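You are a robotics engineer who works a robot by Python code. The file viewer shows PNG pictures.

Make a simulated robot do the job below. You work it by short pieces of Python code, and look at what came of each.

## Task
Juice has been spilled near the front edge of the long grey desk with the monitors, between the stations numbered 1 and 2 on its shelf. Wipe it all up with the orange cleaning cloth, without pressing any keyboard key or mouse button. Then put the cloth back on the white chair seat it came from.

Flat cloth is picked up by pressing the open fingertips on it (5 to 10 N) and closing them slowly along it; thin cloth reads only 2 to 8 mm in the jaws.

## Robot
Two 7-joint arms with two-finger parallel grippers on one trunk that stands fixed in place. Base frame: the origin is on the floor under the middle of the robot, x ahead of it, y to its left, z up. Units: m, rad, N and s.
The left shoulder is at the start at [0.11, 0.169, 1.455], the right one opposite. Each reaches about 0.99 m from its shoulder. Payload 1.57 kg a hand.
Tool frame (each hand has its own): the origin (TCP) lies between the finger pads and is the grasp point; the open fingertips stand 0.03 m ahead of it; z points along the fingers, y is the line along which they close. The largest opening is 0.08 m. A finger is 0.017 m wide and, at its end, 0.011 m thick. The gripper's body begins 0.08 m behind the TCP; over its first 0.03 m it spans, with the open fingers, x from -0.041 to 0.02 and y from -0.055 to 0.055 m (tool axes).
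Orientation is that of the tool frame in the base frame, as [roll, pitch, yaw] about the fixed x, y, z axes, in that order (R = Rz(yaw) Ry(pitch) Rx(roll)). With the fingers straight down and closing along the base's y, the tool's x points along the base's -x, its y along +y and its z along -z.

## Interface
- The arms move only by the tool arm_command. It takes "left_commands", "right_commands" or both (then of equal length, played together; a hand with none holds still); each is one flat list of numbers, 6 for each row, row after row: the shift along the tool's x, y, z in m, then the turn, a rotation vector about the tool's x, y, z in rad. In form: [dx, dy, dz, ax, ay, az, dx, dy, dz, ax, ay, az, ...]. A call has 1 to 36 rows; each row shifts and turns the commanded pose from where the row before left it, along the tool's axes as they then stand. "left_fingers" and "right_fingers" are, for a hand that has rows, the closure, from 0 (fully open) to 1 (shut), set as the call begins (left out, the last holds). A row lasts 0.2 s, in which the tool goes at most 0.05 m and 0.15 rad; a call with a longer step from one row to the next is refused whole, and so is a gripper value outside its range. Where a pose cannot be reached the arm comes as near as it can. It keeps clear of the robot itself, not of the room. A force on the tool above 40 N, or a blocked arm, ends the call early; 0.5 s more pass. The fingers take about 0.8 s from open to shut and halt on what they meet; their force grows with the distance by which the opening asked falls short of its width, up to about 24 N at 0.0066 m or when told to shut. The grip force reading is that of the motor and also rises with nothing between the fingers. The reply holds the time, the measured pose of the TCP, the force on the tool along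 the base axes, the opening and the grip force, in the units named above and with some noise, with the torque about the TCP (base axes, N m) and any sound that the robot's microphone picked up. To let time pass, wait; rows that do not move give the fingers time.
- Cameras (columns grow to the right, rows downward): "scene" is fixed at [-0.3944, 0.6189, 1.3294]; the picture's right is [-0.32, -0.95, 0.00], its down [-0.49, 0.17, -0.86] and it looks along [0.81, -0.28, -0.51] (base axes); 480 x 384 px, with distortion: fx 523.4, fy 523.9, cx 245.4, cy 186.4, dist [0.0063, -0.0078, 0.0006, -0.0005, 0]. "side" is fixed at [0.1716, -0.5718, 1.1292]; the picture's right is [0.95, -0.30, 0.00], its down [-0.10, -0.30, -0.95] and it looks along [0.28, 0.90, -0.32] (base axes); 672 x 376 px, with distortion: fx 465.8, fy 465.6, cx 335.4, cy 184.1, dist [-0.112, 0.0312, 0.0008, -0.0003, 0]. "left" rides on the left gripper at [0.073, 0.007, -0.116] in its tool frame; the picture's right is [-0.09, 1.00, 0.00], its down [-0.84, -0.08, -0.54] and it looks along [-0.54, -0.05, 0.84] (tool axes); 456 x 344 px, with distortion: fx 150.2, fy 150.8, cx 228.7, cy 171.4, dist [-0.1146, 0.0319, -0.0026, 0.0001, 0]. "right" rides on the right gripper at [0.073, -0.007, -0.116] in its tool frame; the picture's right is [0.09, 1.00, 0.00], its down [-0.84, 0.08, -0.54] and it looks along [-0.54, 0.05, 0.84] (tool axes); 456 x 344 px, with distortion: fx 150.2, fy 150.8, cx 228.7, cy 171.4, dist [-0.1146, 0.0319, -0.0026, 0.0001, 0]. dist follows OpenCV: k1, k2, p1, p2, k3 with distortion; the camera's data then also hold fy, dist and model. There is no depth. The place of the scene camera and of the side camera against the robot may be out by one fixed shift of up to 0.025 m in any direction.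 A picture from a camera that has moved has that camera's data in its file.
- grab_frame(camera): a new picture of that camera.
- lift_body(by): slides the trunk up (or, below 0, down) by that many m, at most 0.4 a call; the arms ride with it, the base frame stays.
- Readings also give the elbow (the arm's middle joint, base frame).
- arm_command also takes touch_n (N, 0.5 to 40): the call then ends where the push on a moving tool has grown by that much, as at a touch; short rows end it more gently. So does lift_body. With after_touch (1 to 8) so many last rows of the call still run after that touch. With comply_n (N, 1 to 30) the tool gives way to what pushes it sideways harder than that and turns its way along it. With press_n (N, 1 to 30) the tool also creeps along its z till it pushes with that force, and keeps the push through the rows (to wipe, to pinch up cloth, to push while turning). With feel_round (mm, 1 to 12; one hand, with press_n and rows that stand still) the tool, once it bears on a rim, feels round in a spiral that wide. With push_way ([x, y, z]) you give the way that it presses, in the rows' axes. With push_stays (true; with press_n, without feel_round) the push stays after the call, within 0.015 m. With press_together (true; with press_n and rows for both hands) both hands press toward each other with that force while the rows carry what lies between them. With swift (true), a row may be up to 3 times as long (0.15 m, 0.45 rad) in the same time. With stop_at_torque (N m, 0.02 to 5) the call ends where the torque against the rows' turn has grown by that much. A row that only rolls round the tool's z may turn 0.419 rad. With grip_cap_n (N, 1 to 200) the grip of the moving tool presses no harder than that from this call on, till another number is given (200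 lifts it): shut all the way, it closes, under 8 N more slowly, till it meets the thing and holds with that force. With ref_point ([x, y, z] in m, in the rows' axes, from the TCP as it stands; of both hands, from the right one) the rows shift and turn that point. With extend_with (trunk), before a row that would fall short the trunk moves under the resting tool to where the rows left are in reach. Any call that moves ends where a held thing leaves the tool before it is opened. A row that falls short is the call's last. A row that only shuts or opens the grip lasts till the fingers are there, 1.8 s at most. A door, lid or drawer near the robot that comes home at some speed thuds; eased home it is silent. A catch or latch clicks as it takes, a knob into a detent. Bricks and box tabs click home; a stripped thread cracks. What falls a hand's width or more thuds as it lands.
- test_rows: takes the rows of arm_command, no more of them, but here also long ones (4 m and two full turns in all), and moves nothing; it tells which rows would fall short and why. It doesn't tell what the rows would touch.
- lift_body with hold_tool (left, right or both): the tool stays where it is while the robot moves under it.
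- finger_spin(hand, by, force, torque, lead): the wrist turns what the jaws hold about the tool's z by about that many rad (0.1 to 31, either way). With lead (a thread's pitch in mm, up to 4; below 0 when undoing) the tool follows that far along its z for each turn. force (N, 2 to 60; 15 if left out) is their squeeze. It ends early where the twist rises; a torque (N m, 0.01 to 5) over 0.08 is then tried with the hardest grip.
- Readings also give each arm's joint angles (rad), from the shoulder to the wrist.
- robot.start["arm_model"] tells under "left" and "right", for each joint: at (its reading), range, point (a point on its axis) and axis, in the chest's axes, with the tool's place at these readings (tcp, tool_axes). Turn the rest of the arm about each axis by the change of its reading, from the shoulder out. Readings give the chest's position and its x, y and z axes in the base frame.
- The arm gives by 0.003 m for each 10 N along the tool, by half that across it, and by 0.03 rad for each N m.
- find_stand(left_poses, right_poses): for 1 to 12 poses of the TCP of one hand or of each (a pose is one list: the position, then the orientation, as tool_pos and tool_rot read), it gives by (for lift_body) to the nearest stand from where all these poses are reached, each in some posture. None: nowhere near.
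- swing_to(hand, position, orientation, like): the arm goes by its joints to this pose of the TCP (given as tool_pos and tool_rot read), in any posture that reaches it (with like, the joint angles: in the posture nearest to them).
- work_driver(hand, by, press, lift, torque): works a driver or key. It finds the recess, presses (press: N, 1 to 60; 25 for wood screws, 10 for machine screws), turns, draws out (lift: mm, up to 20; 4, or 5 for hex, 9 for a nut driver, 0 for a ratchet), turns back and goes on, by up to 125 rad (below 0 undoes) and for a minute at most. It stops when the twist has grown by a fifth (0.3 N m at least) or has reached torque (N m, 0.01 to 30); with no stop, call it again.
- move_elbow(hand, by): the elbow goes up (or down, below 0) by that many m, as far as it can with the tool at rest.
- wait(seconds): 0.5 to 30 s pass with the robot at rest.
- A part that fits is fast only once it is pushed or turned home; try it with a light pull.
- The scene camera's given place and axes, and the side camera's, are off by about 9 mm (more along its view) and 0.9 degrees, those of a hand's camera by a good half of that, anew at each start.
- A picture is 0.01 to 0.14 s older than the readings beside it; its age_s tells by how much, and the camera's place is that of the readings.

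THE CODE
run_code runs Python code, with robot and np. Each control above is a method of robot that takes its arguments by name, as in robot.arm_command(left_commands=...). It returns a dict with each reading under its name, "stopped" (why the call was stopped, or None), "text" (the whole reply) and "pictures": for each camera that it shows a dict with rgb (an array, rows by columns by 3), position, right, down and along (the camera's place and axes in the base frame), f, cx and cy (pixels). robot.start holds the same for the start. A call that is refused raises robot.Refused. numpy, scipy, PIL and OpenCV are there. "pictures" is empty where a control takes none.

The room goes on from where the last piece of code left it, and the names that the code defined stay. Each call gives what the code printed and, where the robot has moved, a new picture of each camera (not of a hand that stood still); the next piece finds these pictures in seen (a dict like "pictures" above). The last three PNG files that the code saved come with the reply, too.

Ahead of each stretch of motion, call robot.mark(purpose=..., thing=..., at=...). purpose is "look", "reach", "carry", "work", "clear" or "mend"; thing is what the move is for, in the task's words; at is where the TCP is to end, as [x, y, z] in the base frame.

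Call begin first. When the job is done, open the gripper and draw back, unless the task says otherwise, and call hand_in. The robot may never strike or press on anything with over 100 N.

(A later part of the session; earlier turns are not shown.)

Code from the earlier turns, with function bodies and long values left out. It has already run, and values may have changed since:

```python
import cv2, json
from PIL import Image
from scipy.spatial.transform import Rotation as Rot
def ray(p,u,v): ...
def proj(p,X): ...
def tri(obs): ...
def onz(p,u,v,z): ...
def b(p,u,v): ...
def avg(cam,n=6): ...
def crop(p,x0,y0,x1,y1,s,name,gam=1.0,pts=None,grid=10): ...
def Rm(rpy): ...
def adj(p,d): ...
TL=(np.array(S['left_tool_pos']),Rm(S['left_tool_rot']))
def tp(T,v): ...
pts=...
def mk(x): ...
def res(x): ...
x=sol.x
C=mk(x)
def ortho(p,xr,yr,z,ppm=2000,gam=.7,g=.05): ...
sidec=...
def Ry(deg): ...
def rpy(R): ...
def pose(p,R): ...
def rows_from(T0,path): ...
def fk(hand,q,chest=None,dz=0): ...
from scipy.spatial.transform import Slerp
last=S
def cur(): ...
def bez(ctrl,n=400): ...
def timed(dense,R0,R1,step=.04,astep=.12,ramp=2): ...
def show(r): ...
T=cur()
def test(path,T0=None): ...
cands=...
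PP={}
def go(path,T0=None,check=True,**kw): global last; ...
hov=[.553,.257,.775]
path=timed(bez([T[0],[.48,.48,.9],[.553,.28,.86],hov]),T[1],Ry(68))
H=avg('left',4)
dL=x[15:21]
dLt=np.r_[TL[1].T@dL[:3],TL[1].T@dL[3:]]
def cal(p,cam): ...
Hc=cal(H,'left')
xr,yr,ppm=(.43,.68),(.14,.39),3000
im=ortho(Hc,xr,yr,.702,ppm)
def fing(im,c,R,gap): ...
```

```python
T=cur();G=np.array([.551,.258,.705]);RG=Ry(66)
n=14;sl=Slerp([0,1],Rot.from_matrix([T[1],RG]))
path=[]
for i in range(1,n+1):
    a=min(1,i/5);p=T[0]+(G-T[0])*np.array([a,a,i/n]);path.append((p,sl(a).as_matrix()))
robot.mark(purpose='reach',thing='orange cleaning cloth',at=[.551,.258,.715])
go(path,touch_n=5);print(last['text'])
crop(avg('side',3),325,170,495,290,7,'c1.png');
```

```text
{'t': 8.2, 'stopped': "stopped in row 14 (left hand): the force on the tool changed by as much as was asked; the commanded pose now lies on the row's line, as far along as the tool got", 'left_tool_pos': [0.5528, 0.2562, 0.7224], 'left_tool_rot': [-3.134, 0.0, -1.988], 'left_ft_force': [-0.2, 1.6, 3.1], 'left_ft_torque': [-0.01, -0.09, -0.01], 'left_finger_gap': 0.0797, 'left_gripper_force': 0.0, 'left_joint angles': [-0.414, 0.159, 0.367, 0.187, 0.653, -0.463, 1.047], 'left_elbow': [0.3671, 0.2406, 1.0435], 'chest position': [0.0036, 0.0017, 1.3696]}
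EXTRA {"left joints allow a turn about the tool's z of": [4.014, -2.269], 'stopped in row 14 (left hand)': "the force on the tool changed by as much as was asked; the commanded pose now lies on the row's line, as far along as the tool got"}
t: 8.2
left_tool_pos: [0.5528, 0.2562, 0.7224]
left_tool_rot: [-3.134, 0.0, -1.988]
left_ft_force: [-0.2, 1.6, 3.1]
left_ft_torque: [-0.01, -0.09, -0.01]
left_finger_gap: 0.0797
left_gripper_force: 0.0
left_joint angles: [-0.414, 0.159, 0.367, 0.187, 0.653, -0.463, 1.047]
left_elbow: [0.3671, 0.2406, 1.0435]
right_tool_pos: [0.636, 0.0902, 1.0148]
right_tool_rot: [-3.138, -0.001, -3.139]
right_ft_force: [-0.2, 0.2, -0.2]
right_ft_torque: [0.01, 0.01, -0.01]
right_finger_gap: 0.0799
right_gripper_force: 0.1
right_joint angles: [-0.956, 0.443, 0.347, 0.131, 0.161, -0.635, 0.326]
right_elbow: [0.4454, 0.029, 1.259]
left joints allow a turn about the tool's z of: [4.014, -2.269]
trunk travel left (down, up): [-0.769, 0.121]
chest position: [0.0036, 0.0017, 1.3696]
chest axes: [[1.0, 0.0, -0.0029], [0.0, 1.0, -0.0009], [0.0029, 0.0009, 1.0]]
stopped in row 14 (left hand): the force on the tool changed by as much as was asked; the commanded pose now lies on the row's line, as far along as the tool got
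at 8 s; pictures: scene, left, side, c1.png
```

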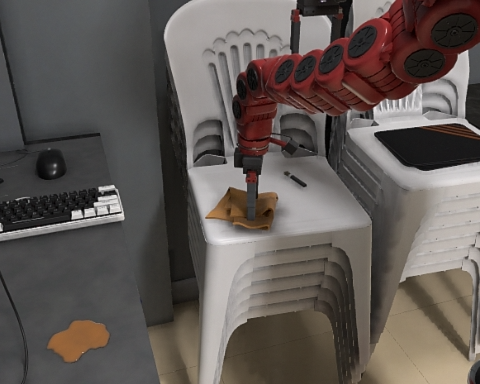

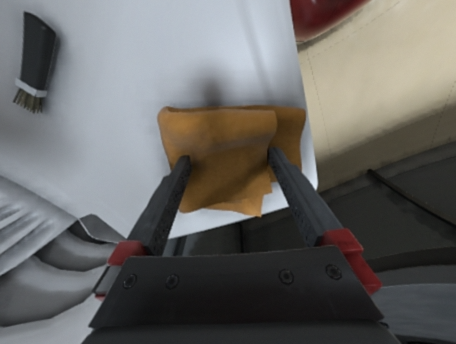

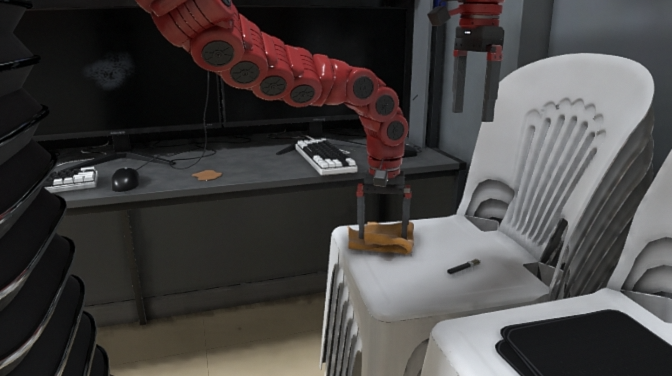

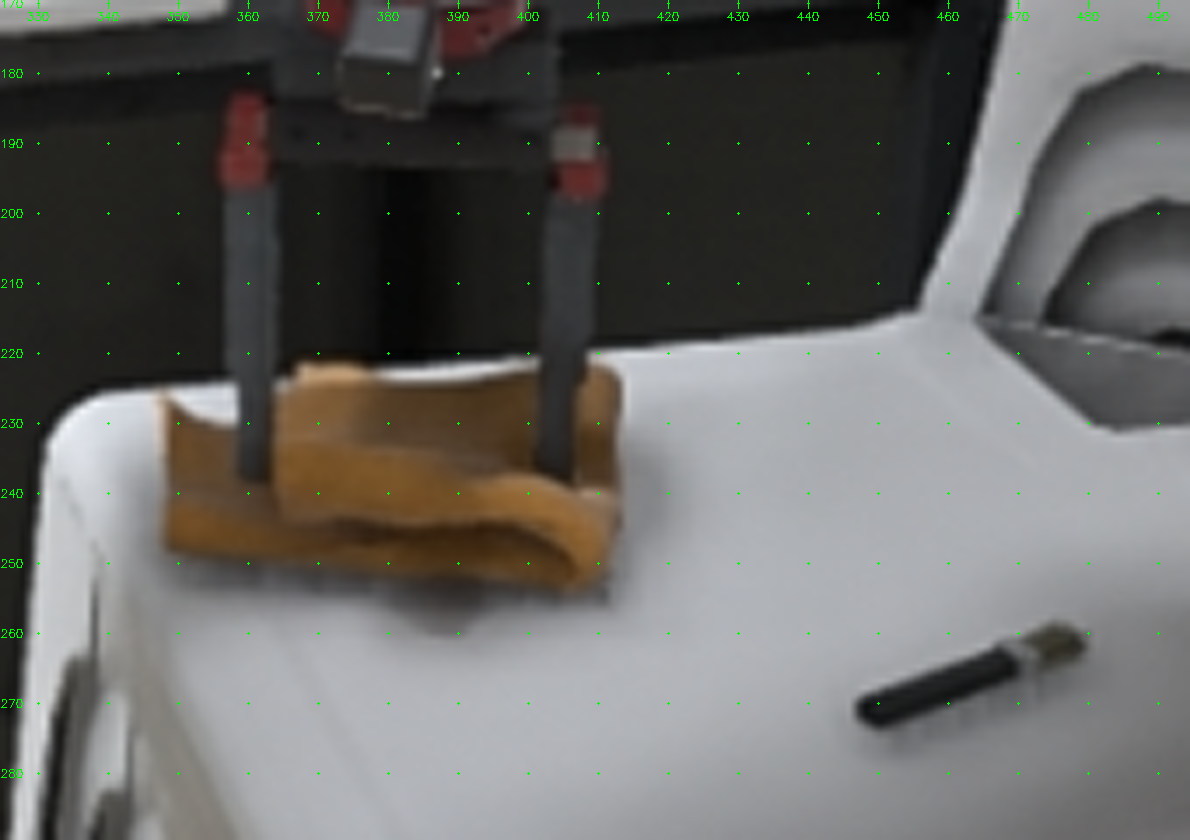

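```python
def still(n,**kw):
    global last
    last=robot.arm_command(left_commands=[0.]*6*n,**kw);show(last);return last
robot.mark(purpose='reach',thing='orange cleaning cloth',at=[.552,.257,.72])
still(4,press_n=8,push_stays=True)
still(12,press_n=8,left_fingers=1.0,grip_cap_n=7.5)
crop(avg('side',3),325,170,495,290,7,'c1.png');crop(avg('left',3),130,70,330,250,5,'c2.png',.7);crop(avg('scene',3),190,160,320,250,8,'c3.png');
```

```text
{'t': 9.2, 'stopped': None, 'left_tool_pos': [0.5531, 0.2577, 0.7207], 'left_tool_rot': [-3.129, 0.001, -1.99], 'left_ft_force': [-1.4, 0.2, 5.8], 'left_ft_torque': [-0.1, -0.17, -0.01], 'left_finger_gap': 0.0797, 'left_gripper_force': 0.0, 'left_joint angles': [-0.412, 0.161, 0.365, 0.183, 0.649, -0.457, 1.037], 'left_elbow': [0.3656, 0.2385, 1.045], 'chest position': [0.0035, 0.0014, 1.3698]}
EXTRA {'left_mean force': [-0.45, 0.22, 4.36], 'left_still pressing with': 8, 'right_mean force': [-0.03, 0.04, 0.38], "left joints allow a turn about the tool's z of": [4.014, -2.269]}
{'t': 16.6, 'stopped': None, 'left_tool_pos': [0.5535, 0.2561, 0.7207], 'left_tool_rot': [-3.13, -0.002, -1.994], 'left_ft_force': [1.4, -0.4, 8.1], 'left_ft_torque': [-0.04, -0.14, 0.03], 'left_finger_gap': 0.0228, 'left_gripper_force': 5.9, 'left_joint angles': [-0.41, 0.162, 0.361, 0.182, 0.646, -0.457, 1.026], 'left_elbow': [0.3718, 0.2379, 1.0456], 'chest position': [0.0037, 0.0012, 1.3698]}
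EXTRA {'left_mean force': [1.64, -0.73, 8.01], 'right_mean force': [0.01, 0.25, -0.01], "left joints allow a turn about the tool's z of": [4.014, -2.443]}
at 17 s; pictures: scene, left, side, c1.png, c2.png, c3.png
```

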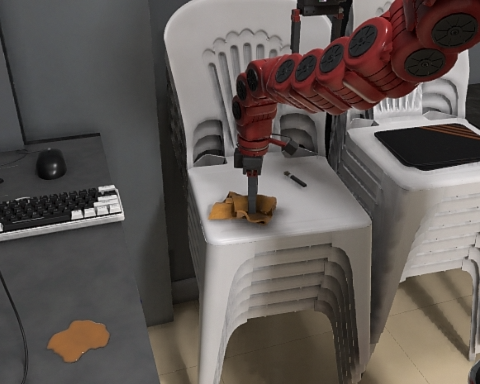

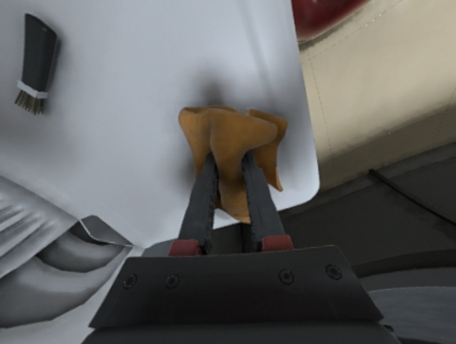

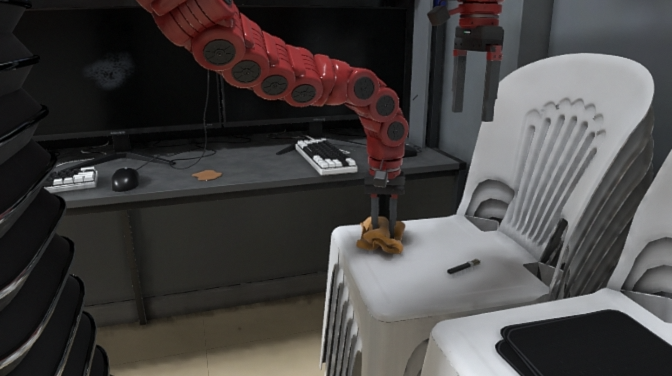

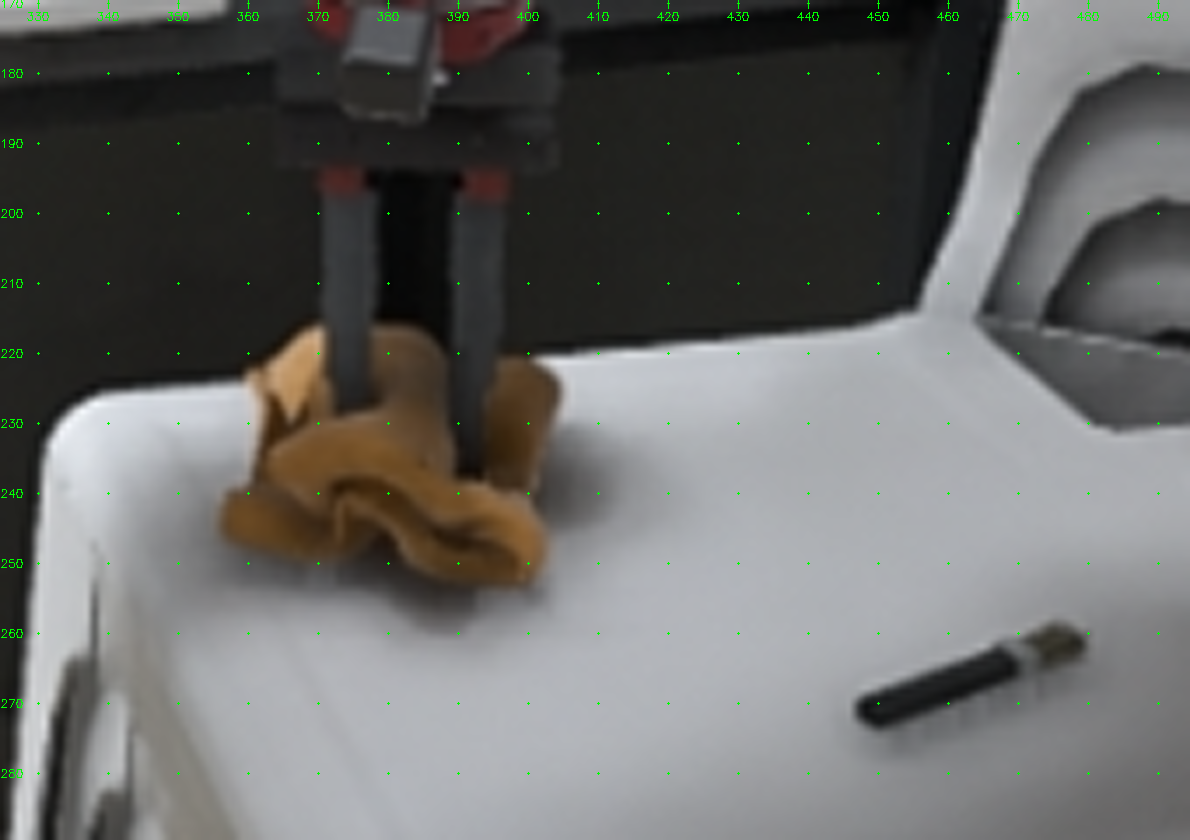

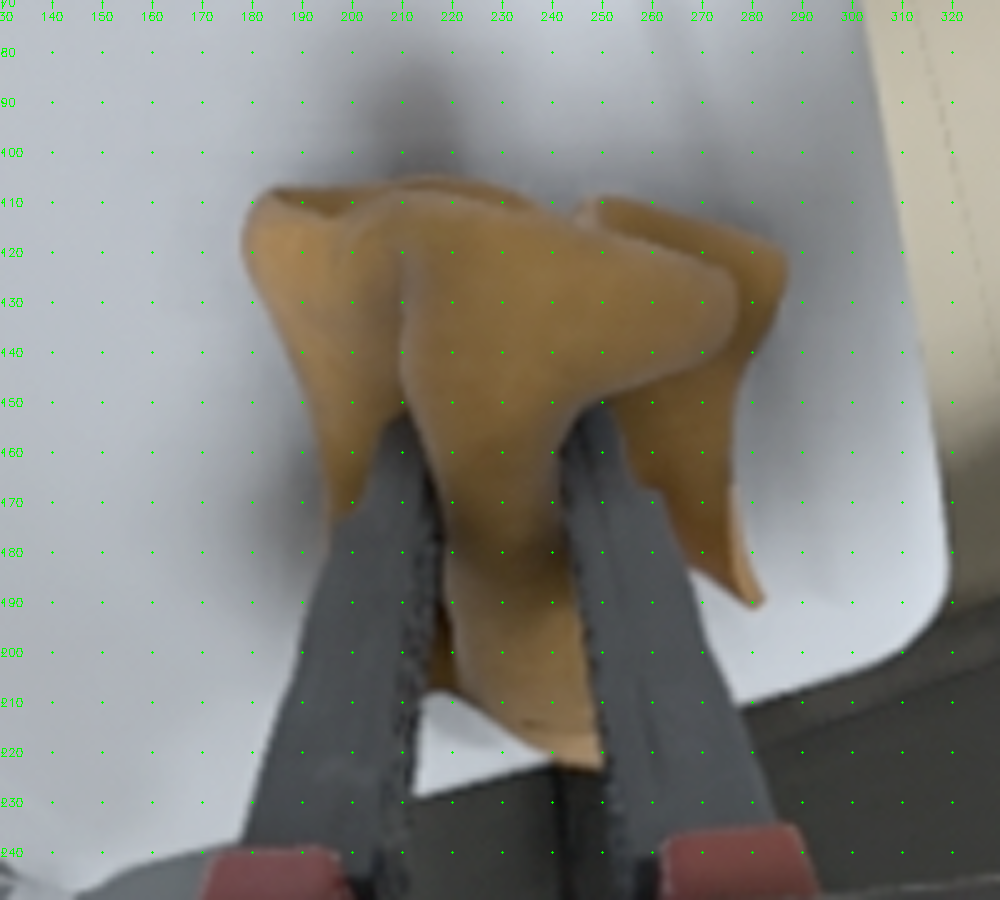

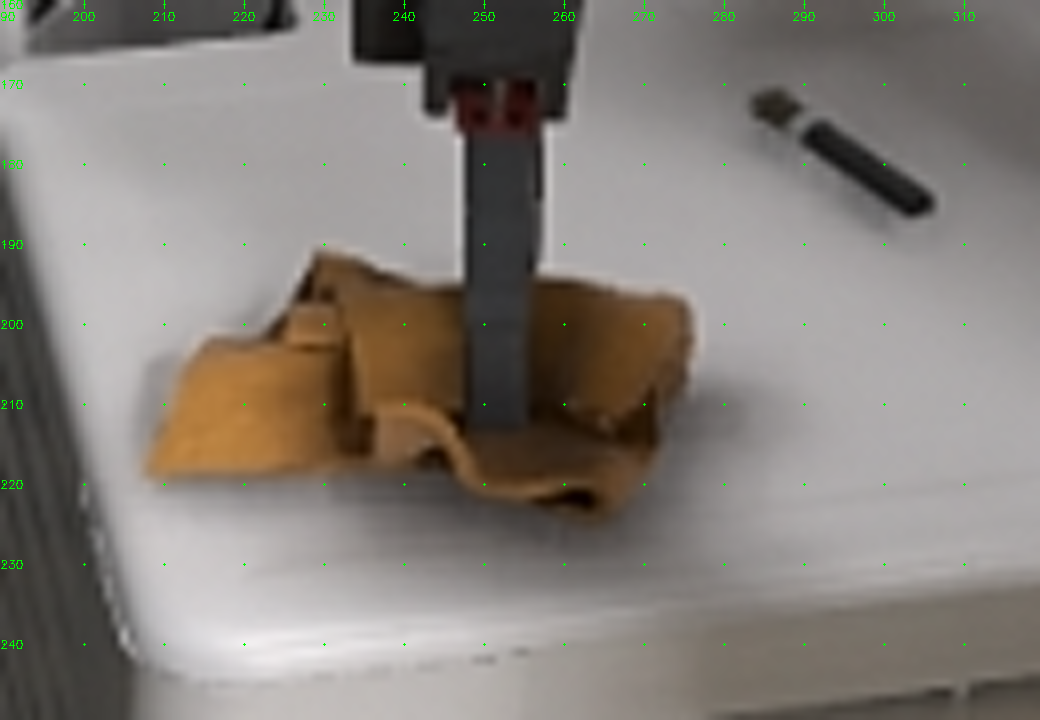

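```python
still(3,press_n=6,left_fingers=1.0,grip_cap_n=200)
T=cur();GRASP=T
robot.mark(purpose='carry',thing='orange cleaning cloth',at=[.29,.64,.79])
path=timed(bez([T[0],T[0]+[0,0,.08],[.535,.29,.86]]),T[1],Ry(68),step=.03)
go(path)
crop(avg('side',2),300,120,470,290,6,'c1.png');crop(avg('scene',2),170,110,320,250,7,'c3.png');
```

```text
{'t': 17.8, 'stopped': None, 'left_tool_pos': [0.553, 0.2564, 0.721], 'left_tool_rot': [-3.127, -0.001, -1.992], 'left_ft_force': [2.0, -1.6, 6.9], 'left_ft_torque': [-0.07, -0.12, 0.02], 'left_finger_gap': 0.017, 'left_gripper_force': 24.0, 'left_joint angles': [-0.408, 0.159, 0.363, 0.187, 0.649, -0.457, 1.037], 'left_elbow': [0.3668, 0.2354, 1.0444], 'chest position': [0.0037, 0.0012, 1.3698]}
EXTRA {'left_mean force': [1.36, -0.76, 7.72], 'right_mean force': [0.16, -0.14, 0.3], "left joints allow a turn about the tool's z of": [4.014, -2.269]}
{'t': 19.6, 'stopped': None, 'left_tool_pos': [0.5334, 0.2913, 0.8564], 'left_tool_rot': [3.13, 0.001, -1.957], 'left_ft_force': [-0.1, -0.1, 0.2], 'left_ft_torque': [-0.05, -0.07, -0.06], 'left_finger_gap': 0.0164, 'left_gripper_force': 24.4, 'left_joint angles': [-0.208, 0.122, 0.508, 0.363, 0.977, -0.627, 1.283], 'left_elbow': [0.3374, 0.3065, 1.1044], 'chest position': [0.0043, 0.0006, 1.3692]}
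EXTRA {"left joints allow a turn about the tool's z of": [4.189, -1.745]}
at 20 s; pictures: scene, left, side, c1.png, c3.png
```

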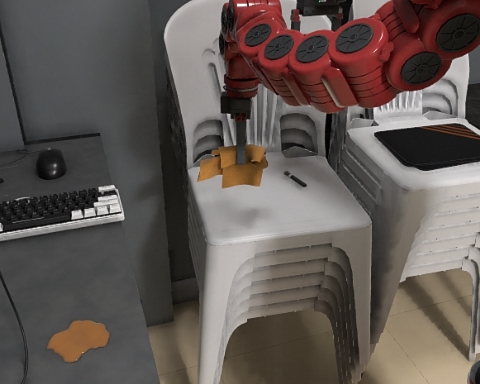

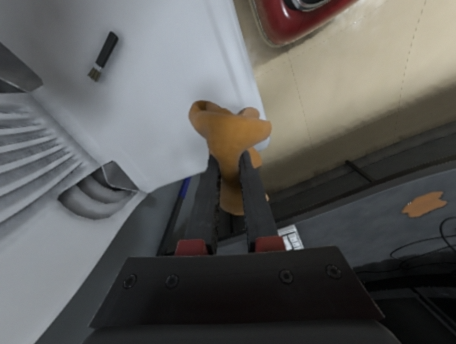

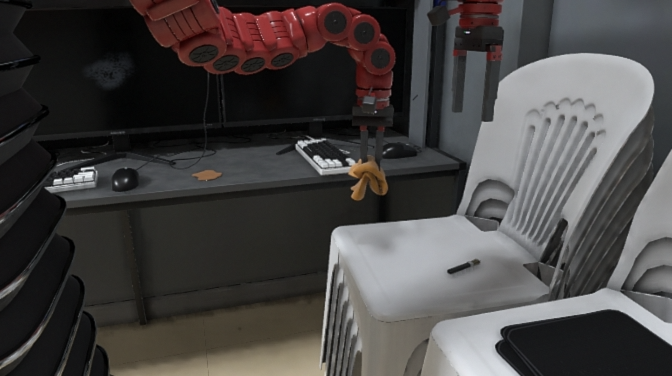

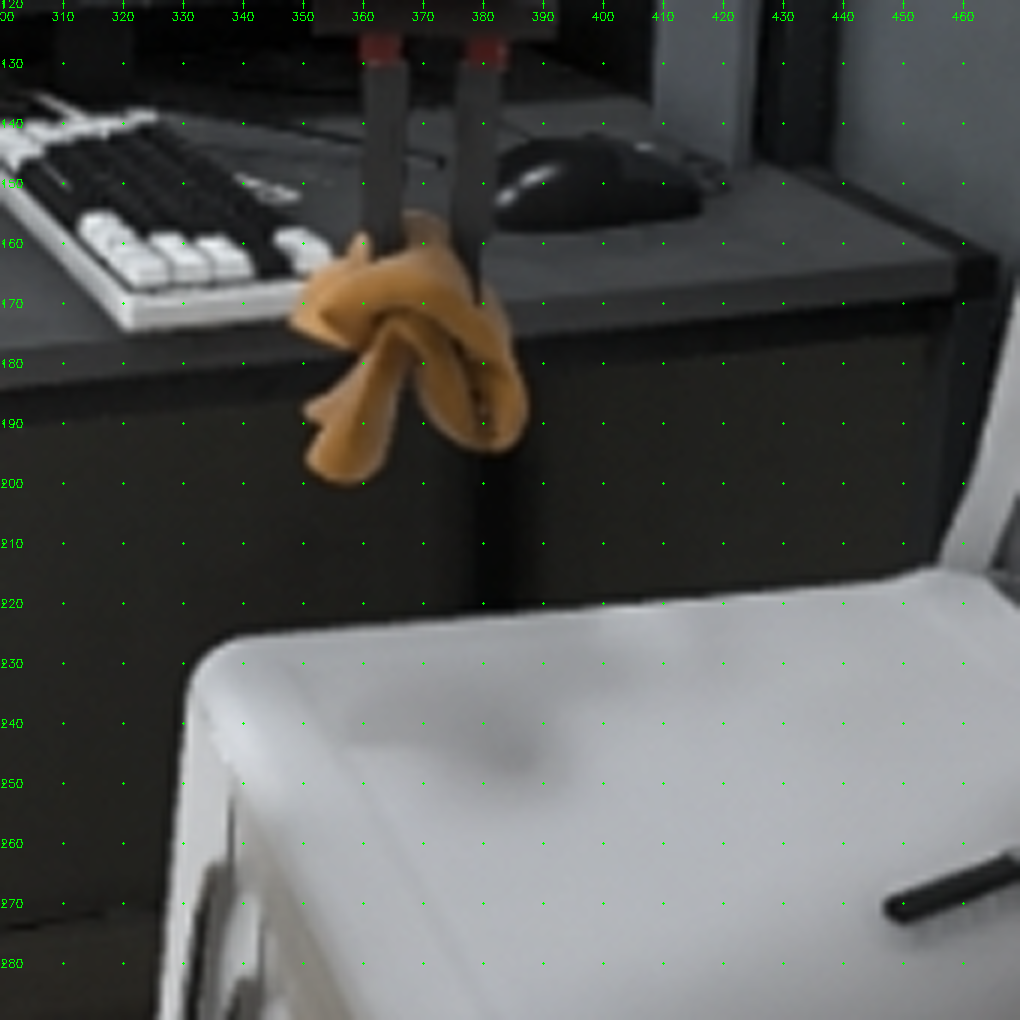

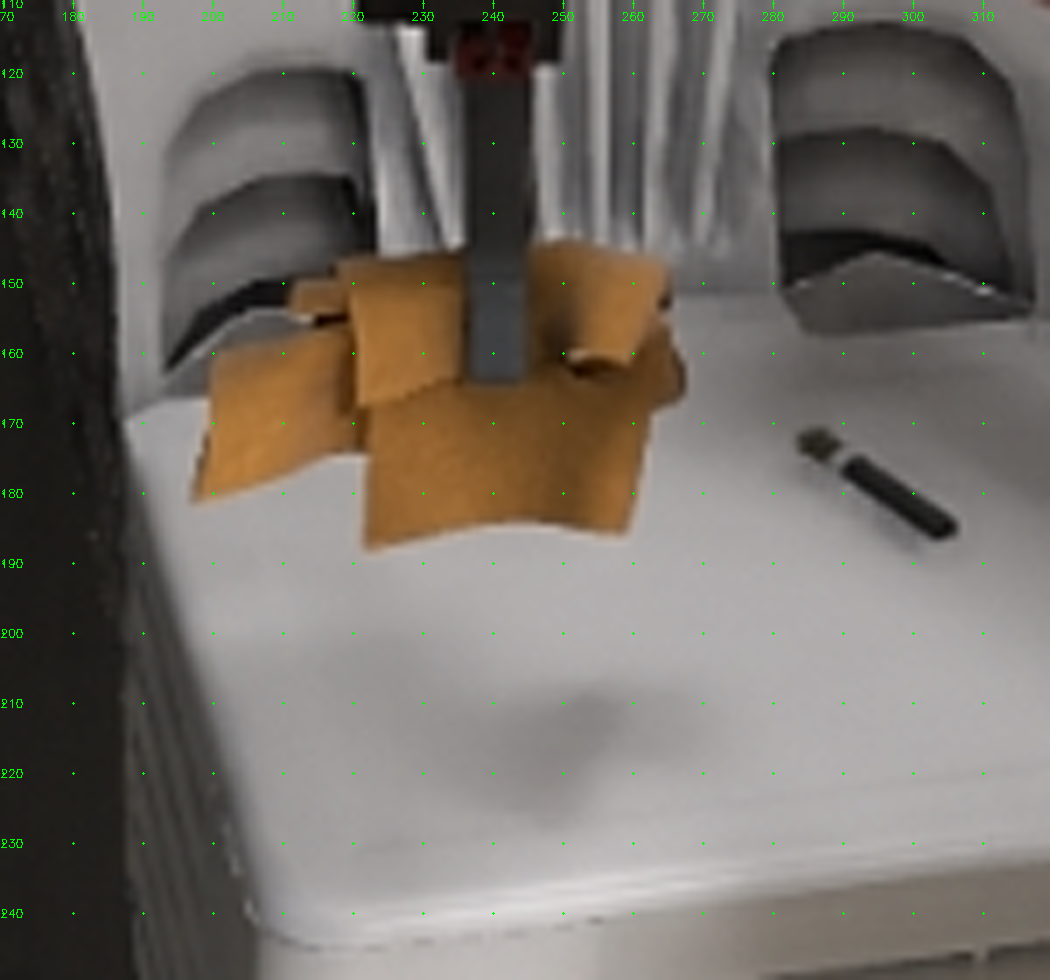

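```python
T=cur();W0=np.array([.29,.66,.82]);RW=Ry(0)
dense=bez([T[0],[.46,.37,.90],[.31,.52,.93],[.29,.66,.92],W0])
path=timed(dense,T[1],RW,step=.04,astep=.11)
for p,R in path: print(p)
full=path+[([.29,.66,.78],RW),([.22,.66,.78],RW),([.15,.66,.78],RW),([.15,.62,.78],RW),([.24,.62,.78],RW),([.33,.62,.78],RW)]
t=test(full);print(t)
if t=='every row is in reach':
    robot.mark(purpose='carry',thing='orange cleaning cloth',at=[.29,.66,.79])
    go(path)
    crop(avg('side',2),150,60,330,210,6,'c1.png',.6);crop(avg('scene',2),0,200,170,384,6,'c3.png',.7);
```

```text
[0.5253 0.3    0.861 ]
[0.5087 0.3176 0.8692]
[0.4838 0.3447 0.8796]
[0.459  0.3726 0.8882]
[0.4348 0.4013 0.8954]
[0.4113 0.4309 0.9012]
[0.3887 0.4615 0.9055]
[0.3672 0.493  0.908 ]
[0.347  0.5255 0.9083]
[0.3286 0.5589 0.9056]
[0.3124 0.5928 0.8983]
[0.2995 0.6255 0.8835]
[0.2919 0.6511 0.8567]
[0.2901 0.6591 0.8327]
[0.29 0.66 0.82]
every row is in reach
{'t': 23.6, 'stopped': None, 'left_tool_pos': [0.2892, 0.6594, 0.8209], 'left_tool_rot': [3.14, -0.004, -3.135], 'left_ft_force': [-0.3, -0.6, -0.3], 'left_ft_torque': [-0.01, 0.0, 0.23], 'left_finger_gap': 0.0163, 'left_gripper_force': 24.1, 'left_joint angles': [0.574, 0.281, 0.415, 0.126, 0.515, -0.511, -1.274], 'left_elbow': [0.2344, 0.4753, 1.1239], 'chest position': [0.004, 0.0025, 1.3692]}
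EXTRA {"left joints allow a turn about the tool's z of": [1.745, -4.363]}
at 24 s; pictures: scene, left, side, c1.png, c3.png
```

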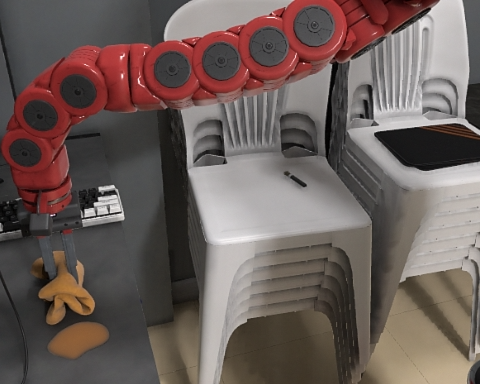

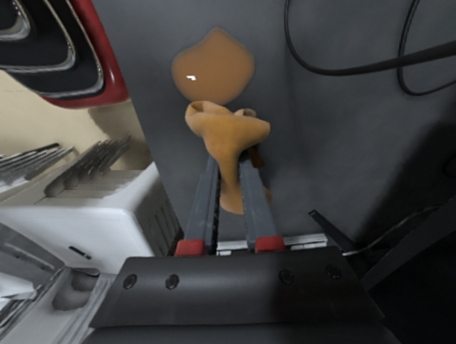

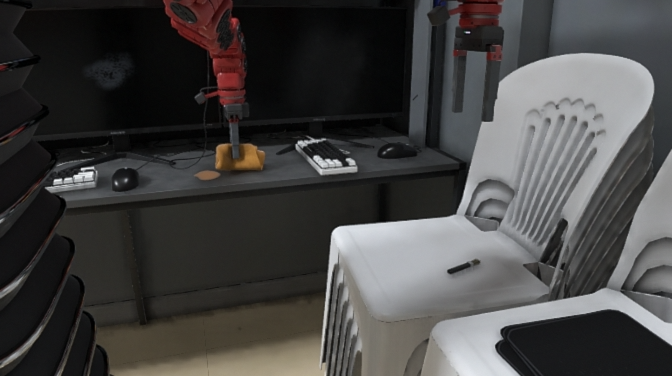

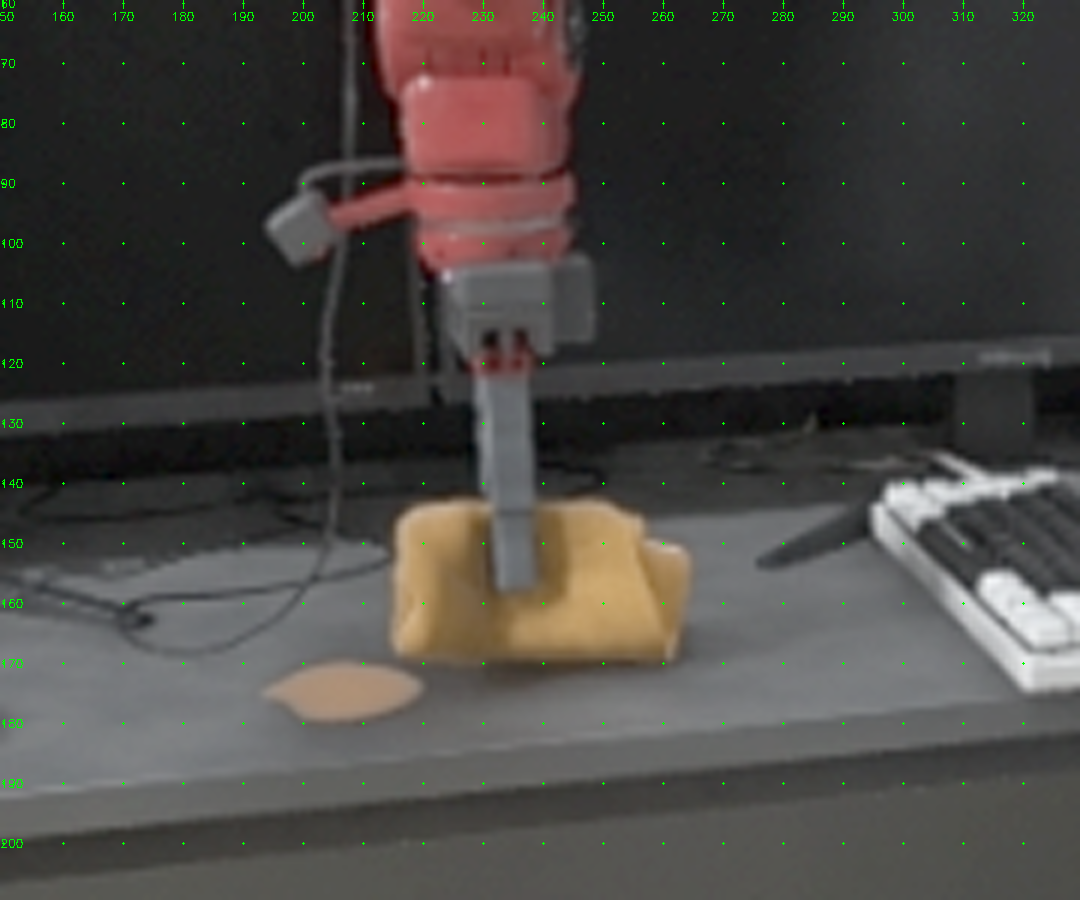

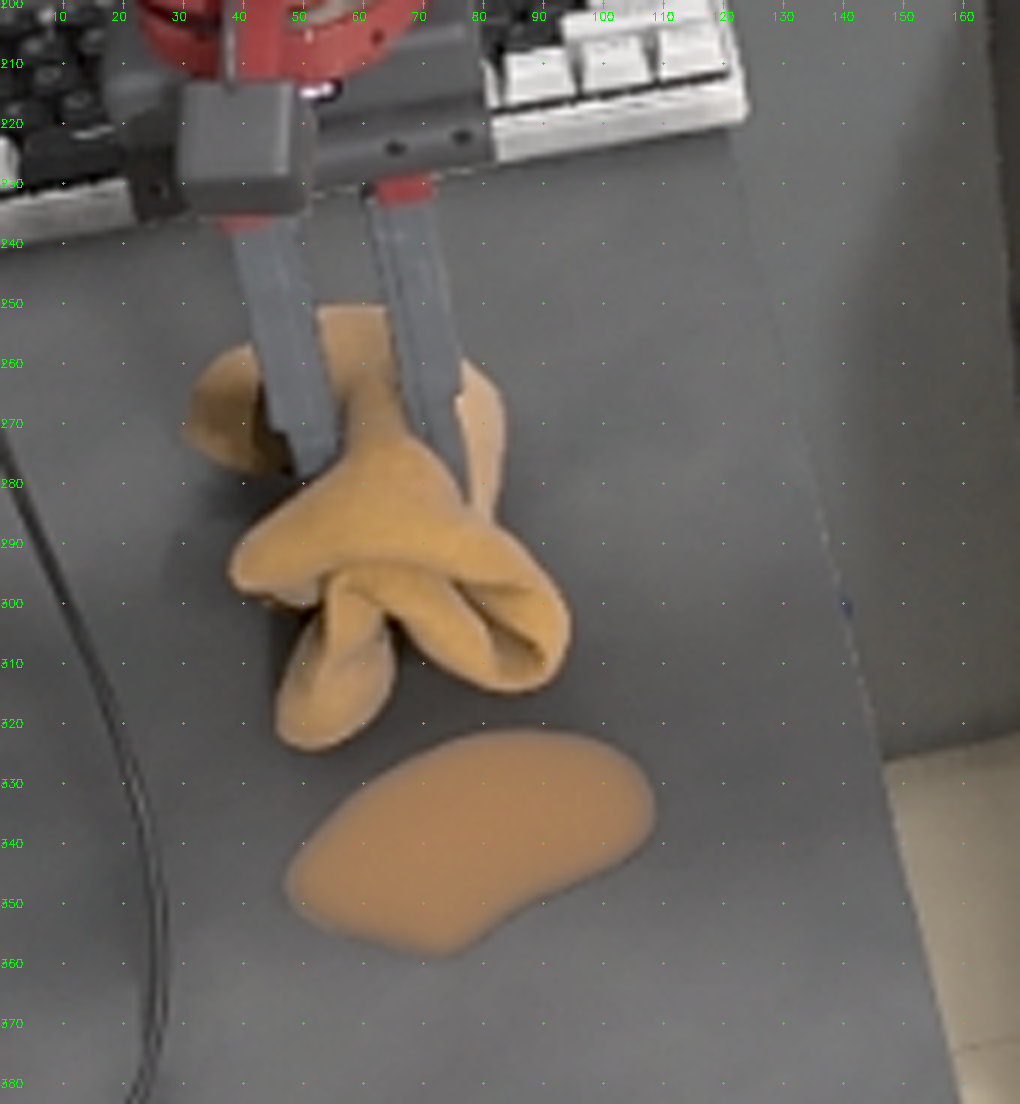

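```python
Hc=cal(seen['left'],'left')
dense=np.concatenate([np.linspace(sidec[i],sidec[i+1],30) for i in range(len(sidec)-1)])
for uv in [(287,30),(300,60),(330,72),(380,66),(420,57),(455,49)]:
    o,d=ray(Hc,*uv);ts=np.arange(.03,.4,.001);W=o+ts[:,None]*d;q=proj(C['side'],W)
    e=np.linalg.norm(q[:,None]-dense[None],axis=2).min(1);i=e.argmin();print(uv,W[i],q[i],e[i])
T=cur();G=np.array([.285,.655,.772]);n=10;sl=Slerp([0,1],Rot.from_matrix([T[1],RW]))
path=[(T[0]+(G-T[0])*i/n,sl(i/n).as_matrix()) for i in range(1,n+1)]
robot.mark(purpose='work',thing='spilled juice',at=[.285,.655,.79])
go(path,touch_n=4)
crop(last['pictures']['side'],150,60,330,210,6,'c1.png',.6);crop(last['pictures']['scene'],0,200,170,384,6,'c3.png',.7);
```

```text
(287, 30) [0.182  0.7172 0.7651] [195.1707 163.2929] 0.06934912726977494
(300, 60) [0.207  0.72   0.7928] [203.3294 152.7506] 0.017328524783022086
(330, 72) [0.2166 0.6798 0.9028] [204.2818 116.2232] 0.017346819292398497
(380, 66) [0.2162 0.7023 0.8873] [204.1545 120.409 ] 0.018567605958530704
(420, 57) [0.2131 0.8408 0.7687] [204.0373 150.3442] 0.06834953456362458
(455, 49) [0.2128 0.8802 0.7547] [203.6799 151.5778] 0.061331606156373064
{'t': 25.7, 'stopped': "stopped in row 8 (left hand): the force on the tool changed by as much as was asked; the commanded pose now lies on the row's line, as far along as the tool got", 'left_tool_pos': [0.2889, 0.6583, 0.7979], 'left_tool_rot': [3.141, -0.003, 3.14], 'left_ft_force': [-0.3, 0.8, 1.5], 'left_ft_torque': [-0.05, -0.01, 0.22], 'left_finger_gap': 0.0163, 'left_gripper_force': 24.1, 'left_joint angles': [0.621, 0.3, 0.372, 0.089, 0.44, -0.469, -1.321], 'left_elbow': [0.2411, 0.4744, 1.1171], 'chest position': [0.0039, 0.0022, 1.3692]}
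EXTRA {"left joints allow a turn about the tool's z of": [1.745, -4.363], 'stopped in row 8 (left hand)': "the force on the tool changed by as much as was asked; the commanded pose now lies on the row's line, as far along as the tool got"}
Traceback (most recent call last):
  File "code18", line 11, in <module>
    crop(last['pictures']['side'],150,60,330,210,6,'c1.png',.6);crop(last['pictures']['scene'],0,200,170,384,6,'c3.png',.7);
         ~~~~~~~~~~~~~~~~^^^^^^^^
KeyError: 'side'
at 26 s; pictures: scene, left, side
```

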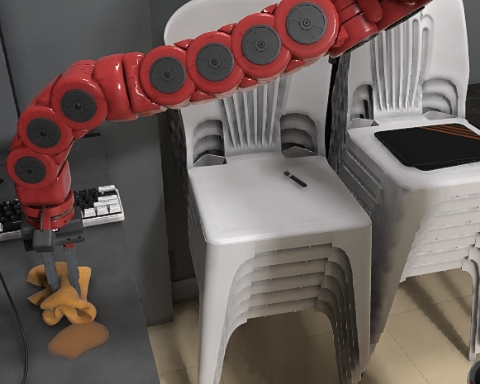

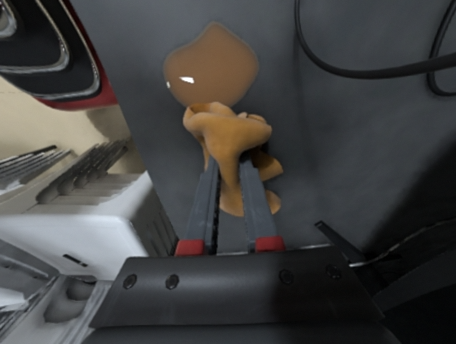

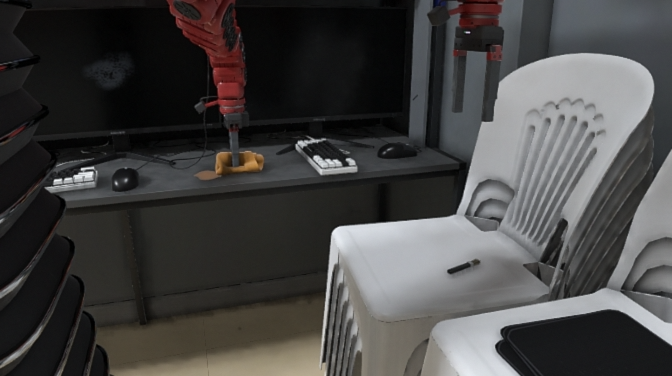

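```python
def pics():
    a={c:avg(c,2) for c in('scene','side','left')}
    crop(a['side'],130,110,330,210,6,'c1.png',.6,grid=0);crop(a['left'],60,0,400,260,3,'c2.png',.7,grid=0);crop(a['scene'],0,200,170,384,6,'c3.png',.7,grid=0);return a
T=cur();z=T[0][2]
path=timed(bez([T[0],[.22,.656,z],[.16,.656,z]]),T[1],T[1],step=.008,ramp=1)
robot.mark(purpose='work',thing='spilled juice',at=[.16,.656,.795])
go(path,press_n=5);a=pics()
```

```text
{'t': 29.9, 'stopped': None, 'left_tool_pos': [0.1596, 0.6553, 0.796], 'left_tool_rot': [3.141, 0.004, 3.139], 'left_ft_force': [3.2, 0.1, 5.5], 'left_ft_torque': [-0.02, -0.16, 0.25], 'left_finger_gap': 0.0163, 'left_gripper_force': 23.6, 'left_joint angles': [0.757, 0.204, 0.463, 0.166, 0.719, -0.511, -1.44], 'left_elbow': [0.1287, 0.4685, 1.0938], 'chest position': [0.0038, 0.0018, 1.3696]}
EXTRA {"left joints allow a turn about the tool's z of": [1.571, -4.712]}
at 30 s; pictures: scene, left, side, c1.png, c2.png, c3.png
```

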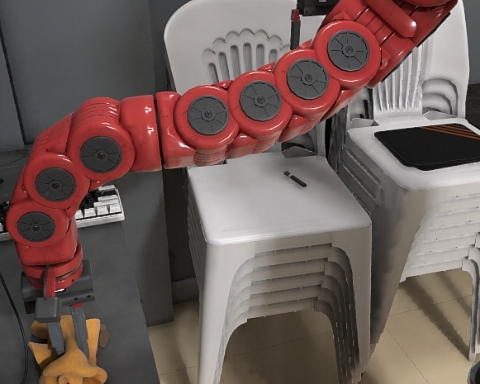

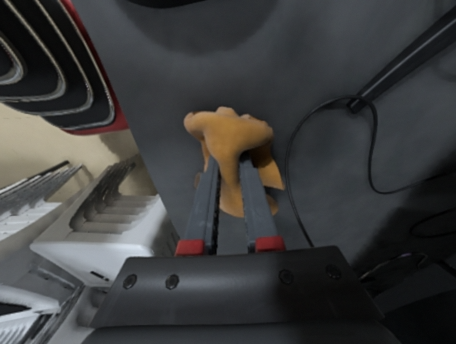

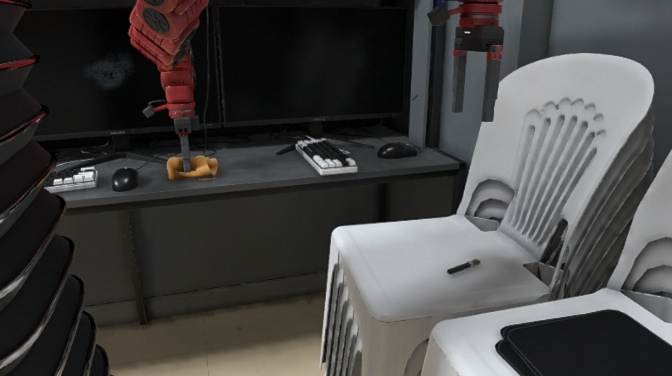

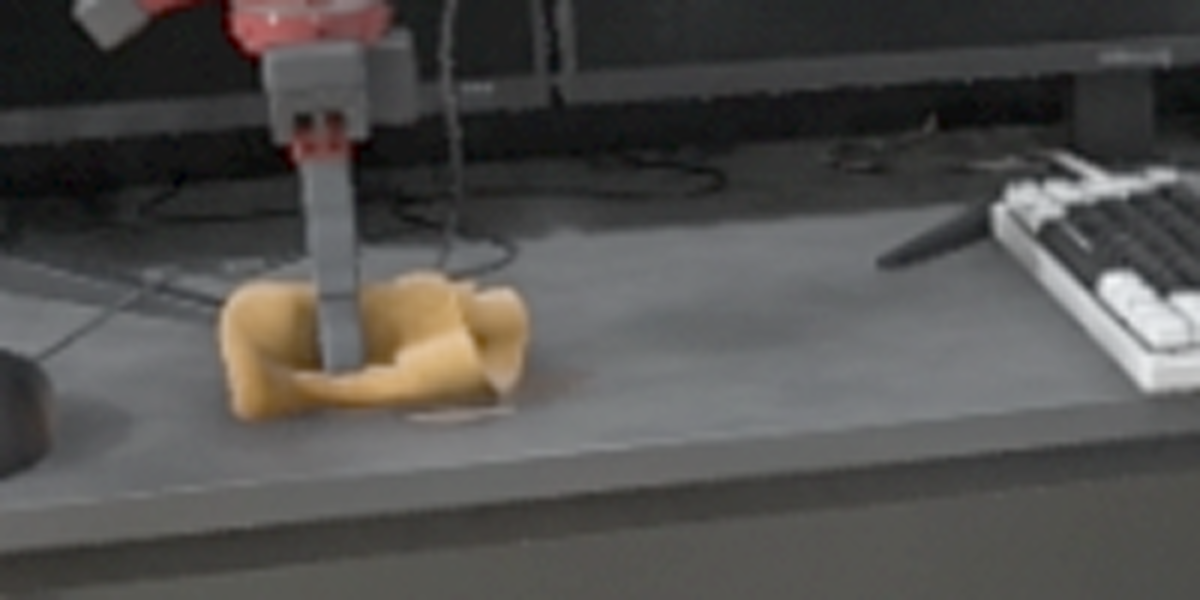

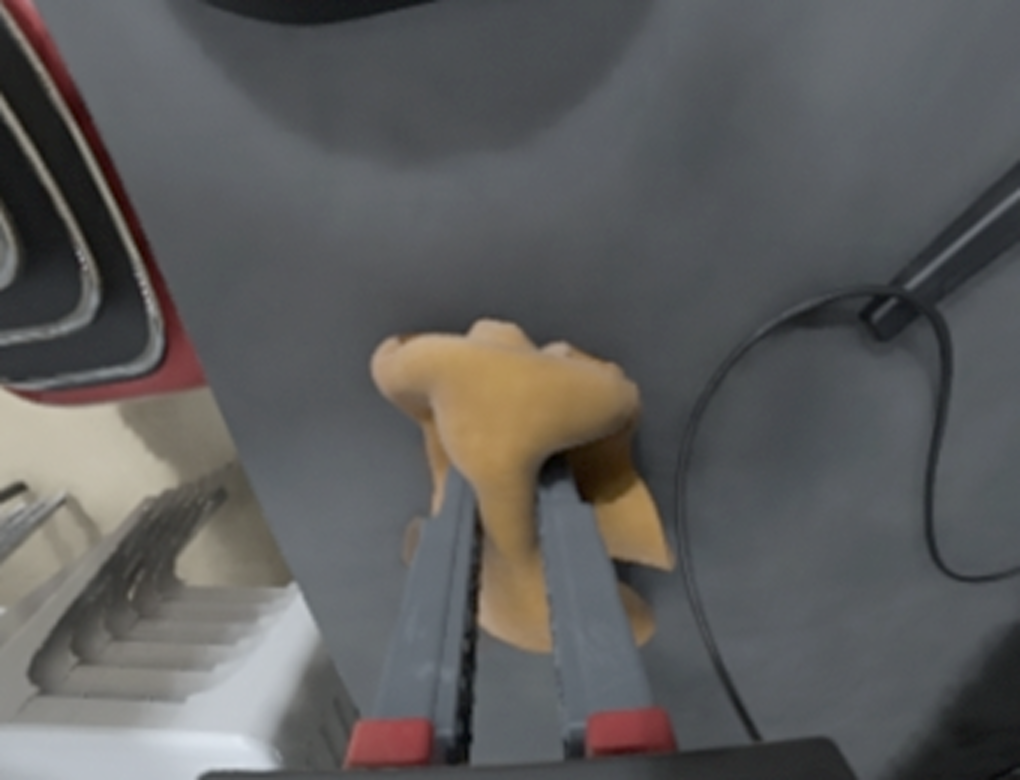

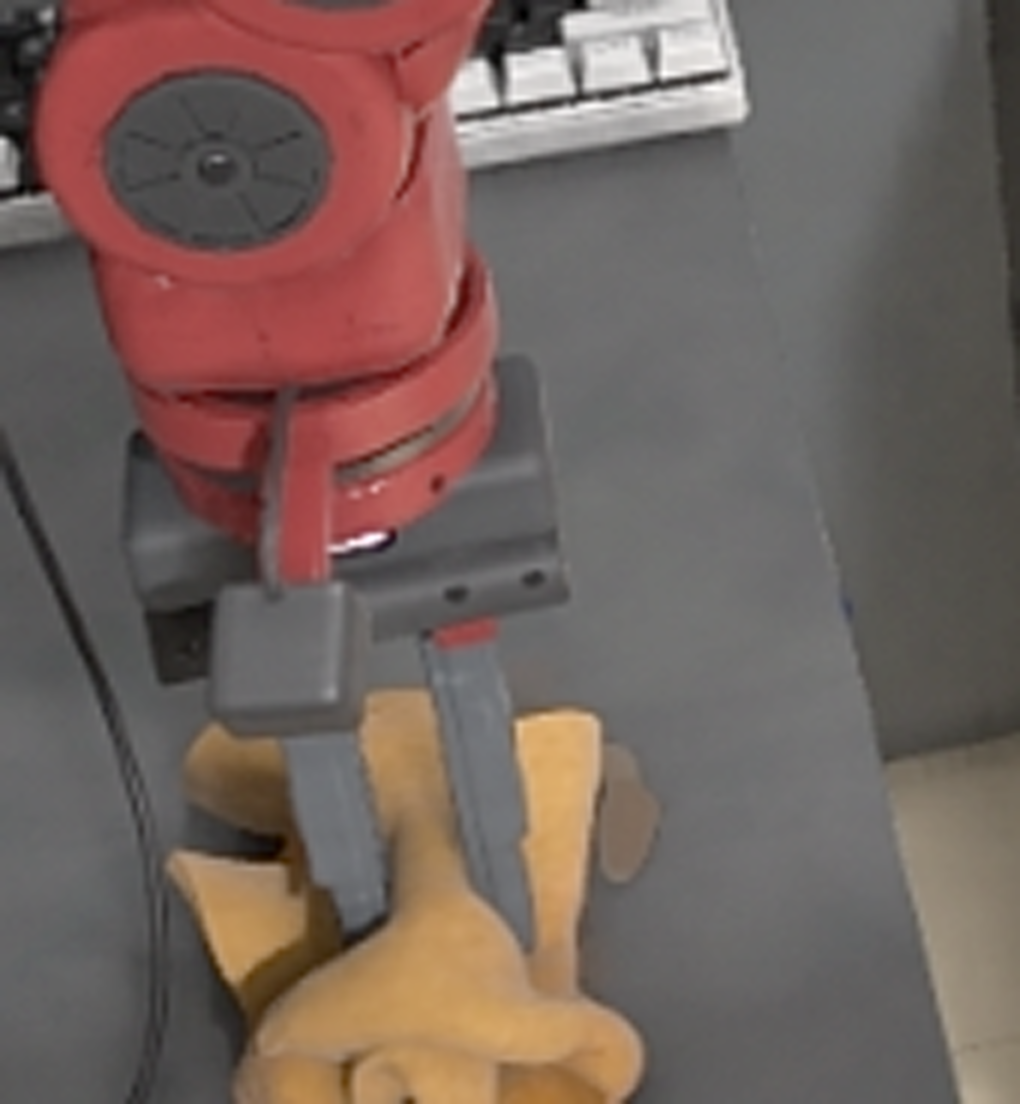

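```python
T=cur();z=T[0][2]
dense=np.vstack([bez([T[0],[.145,.65,z],[.145,.62,z],[.175,.62,z]]),bez([[.175,.62,z],[.335,.622,z]])[1:]])
path=timed(dense,T[1],T[1],step=.008,ramp=1);print(len(path))
robot.mark(purpose='work',thing='spilled juice',at=[.335,.622,.795])
go(path,press_n=5);a=pics()
```

```text
28
{'t': 36.0, 'stopped': None, 'left_tool_pos': [0.3335, 0.6224, 0.7945], 'left_tool_rot': [3.141, -0.005, 3.14], 'left_ft_force': [-3.8, -0.2, 4.3], 'left_ft_torque': [-0.03, 0.11, 0.2], 'left_finger_gap': 0.0163, 'left_gripper_force': 24.1, 'left_joint angles': [0.525, 0.246, 0.379, 0.155, 0.531, -0.508, -1.122], 'left_elbow': [0.2502, 0.4526, 1.0966], 'chest position': [0.0035, 0.0019, 1.3696]}
EXTRA {"left joints allow a turn about the tool's z of": [1.92, -4.363]}
at 36 s; pictures: scene, left, side, c1.png, c2.png, c3.png
```

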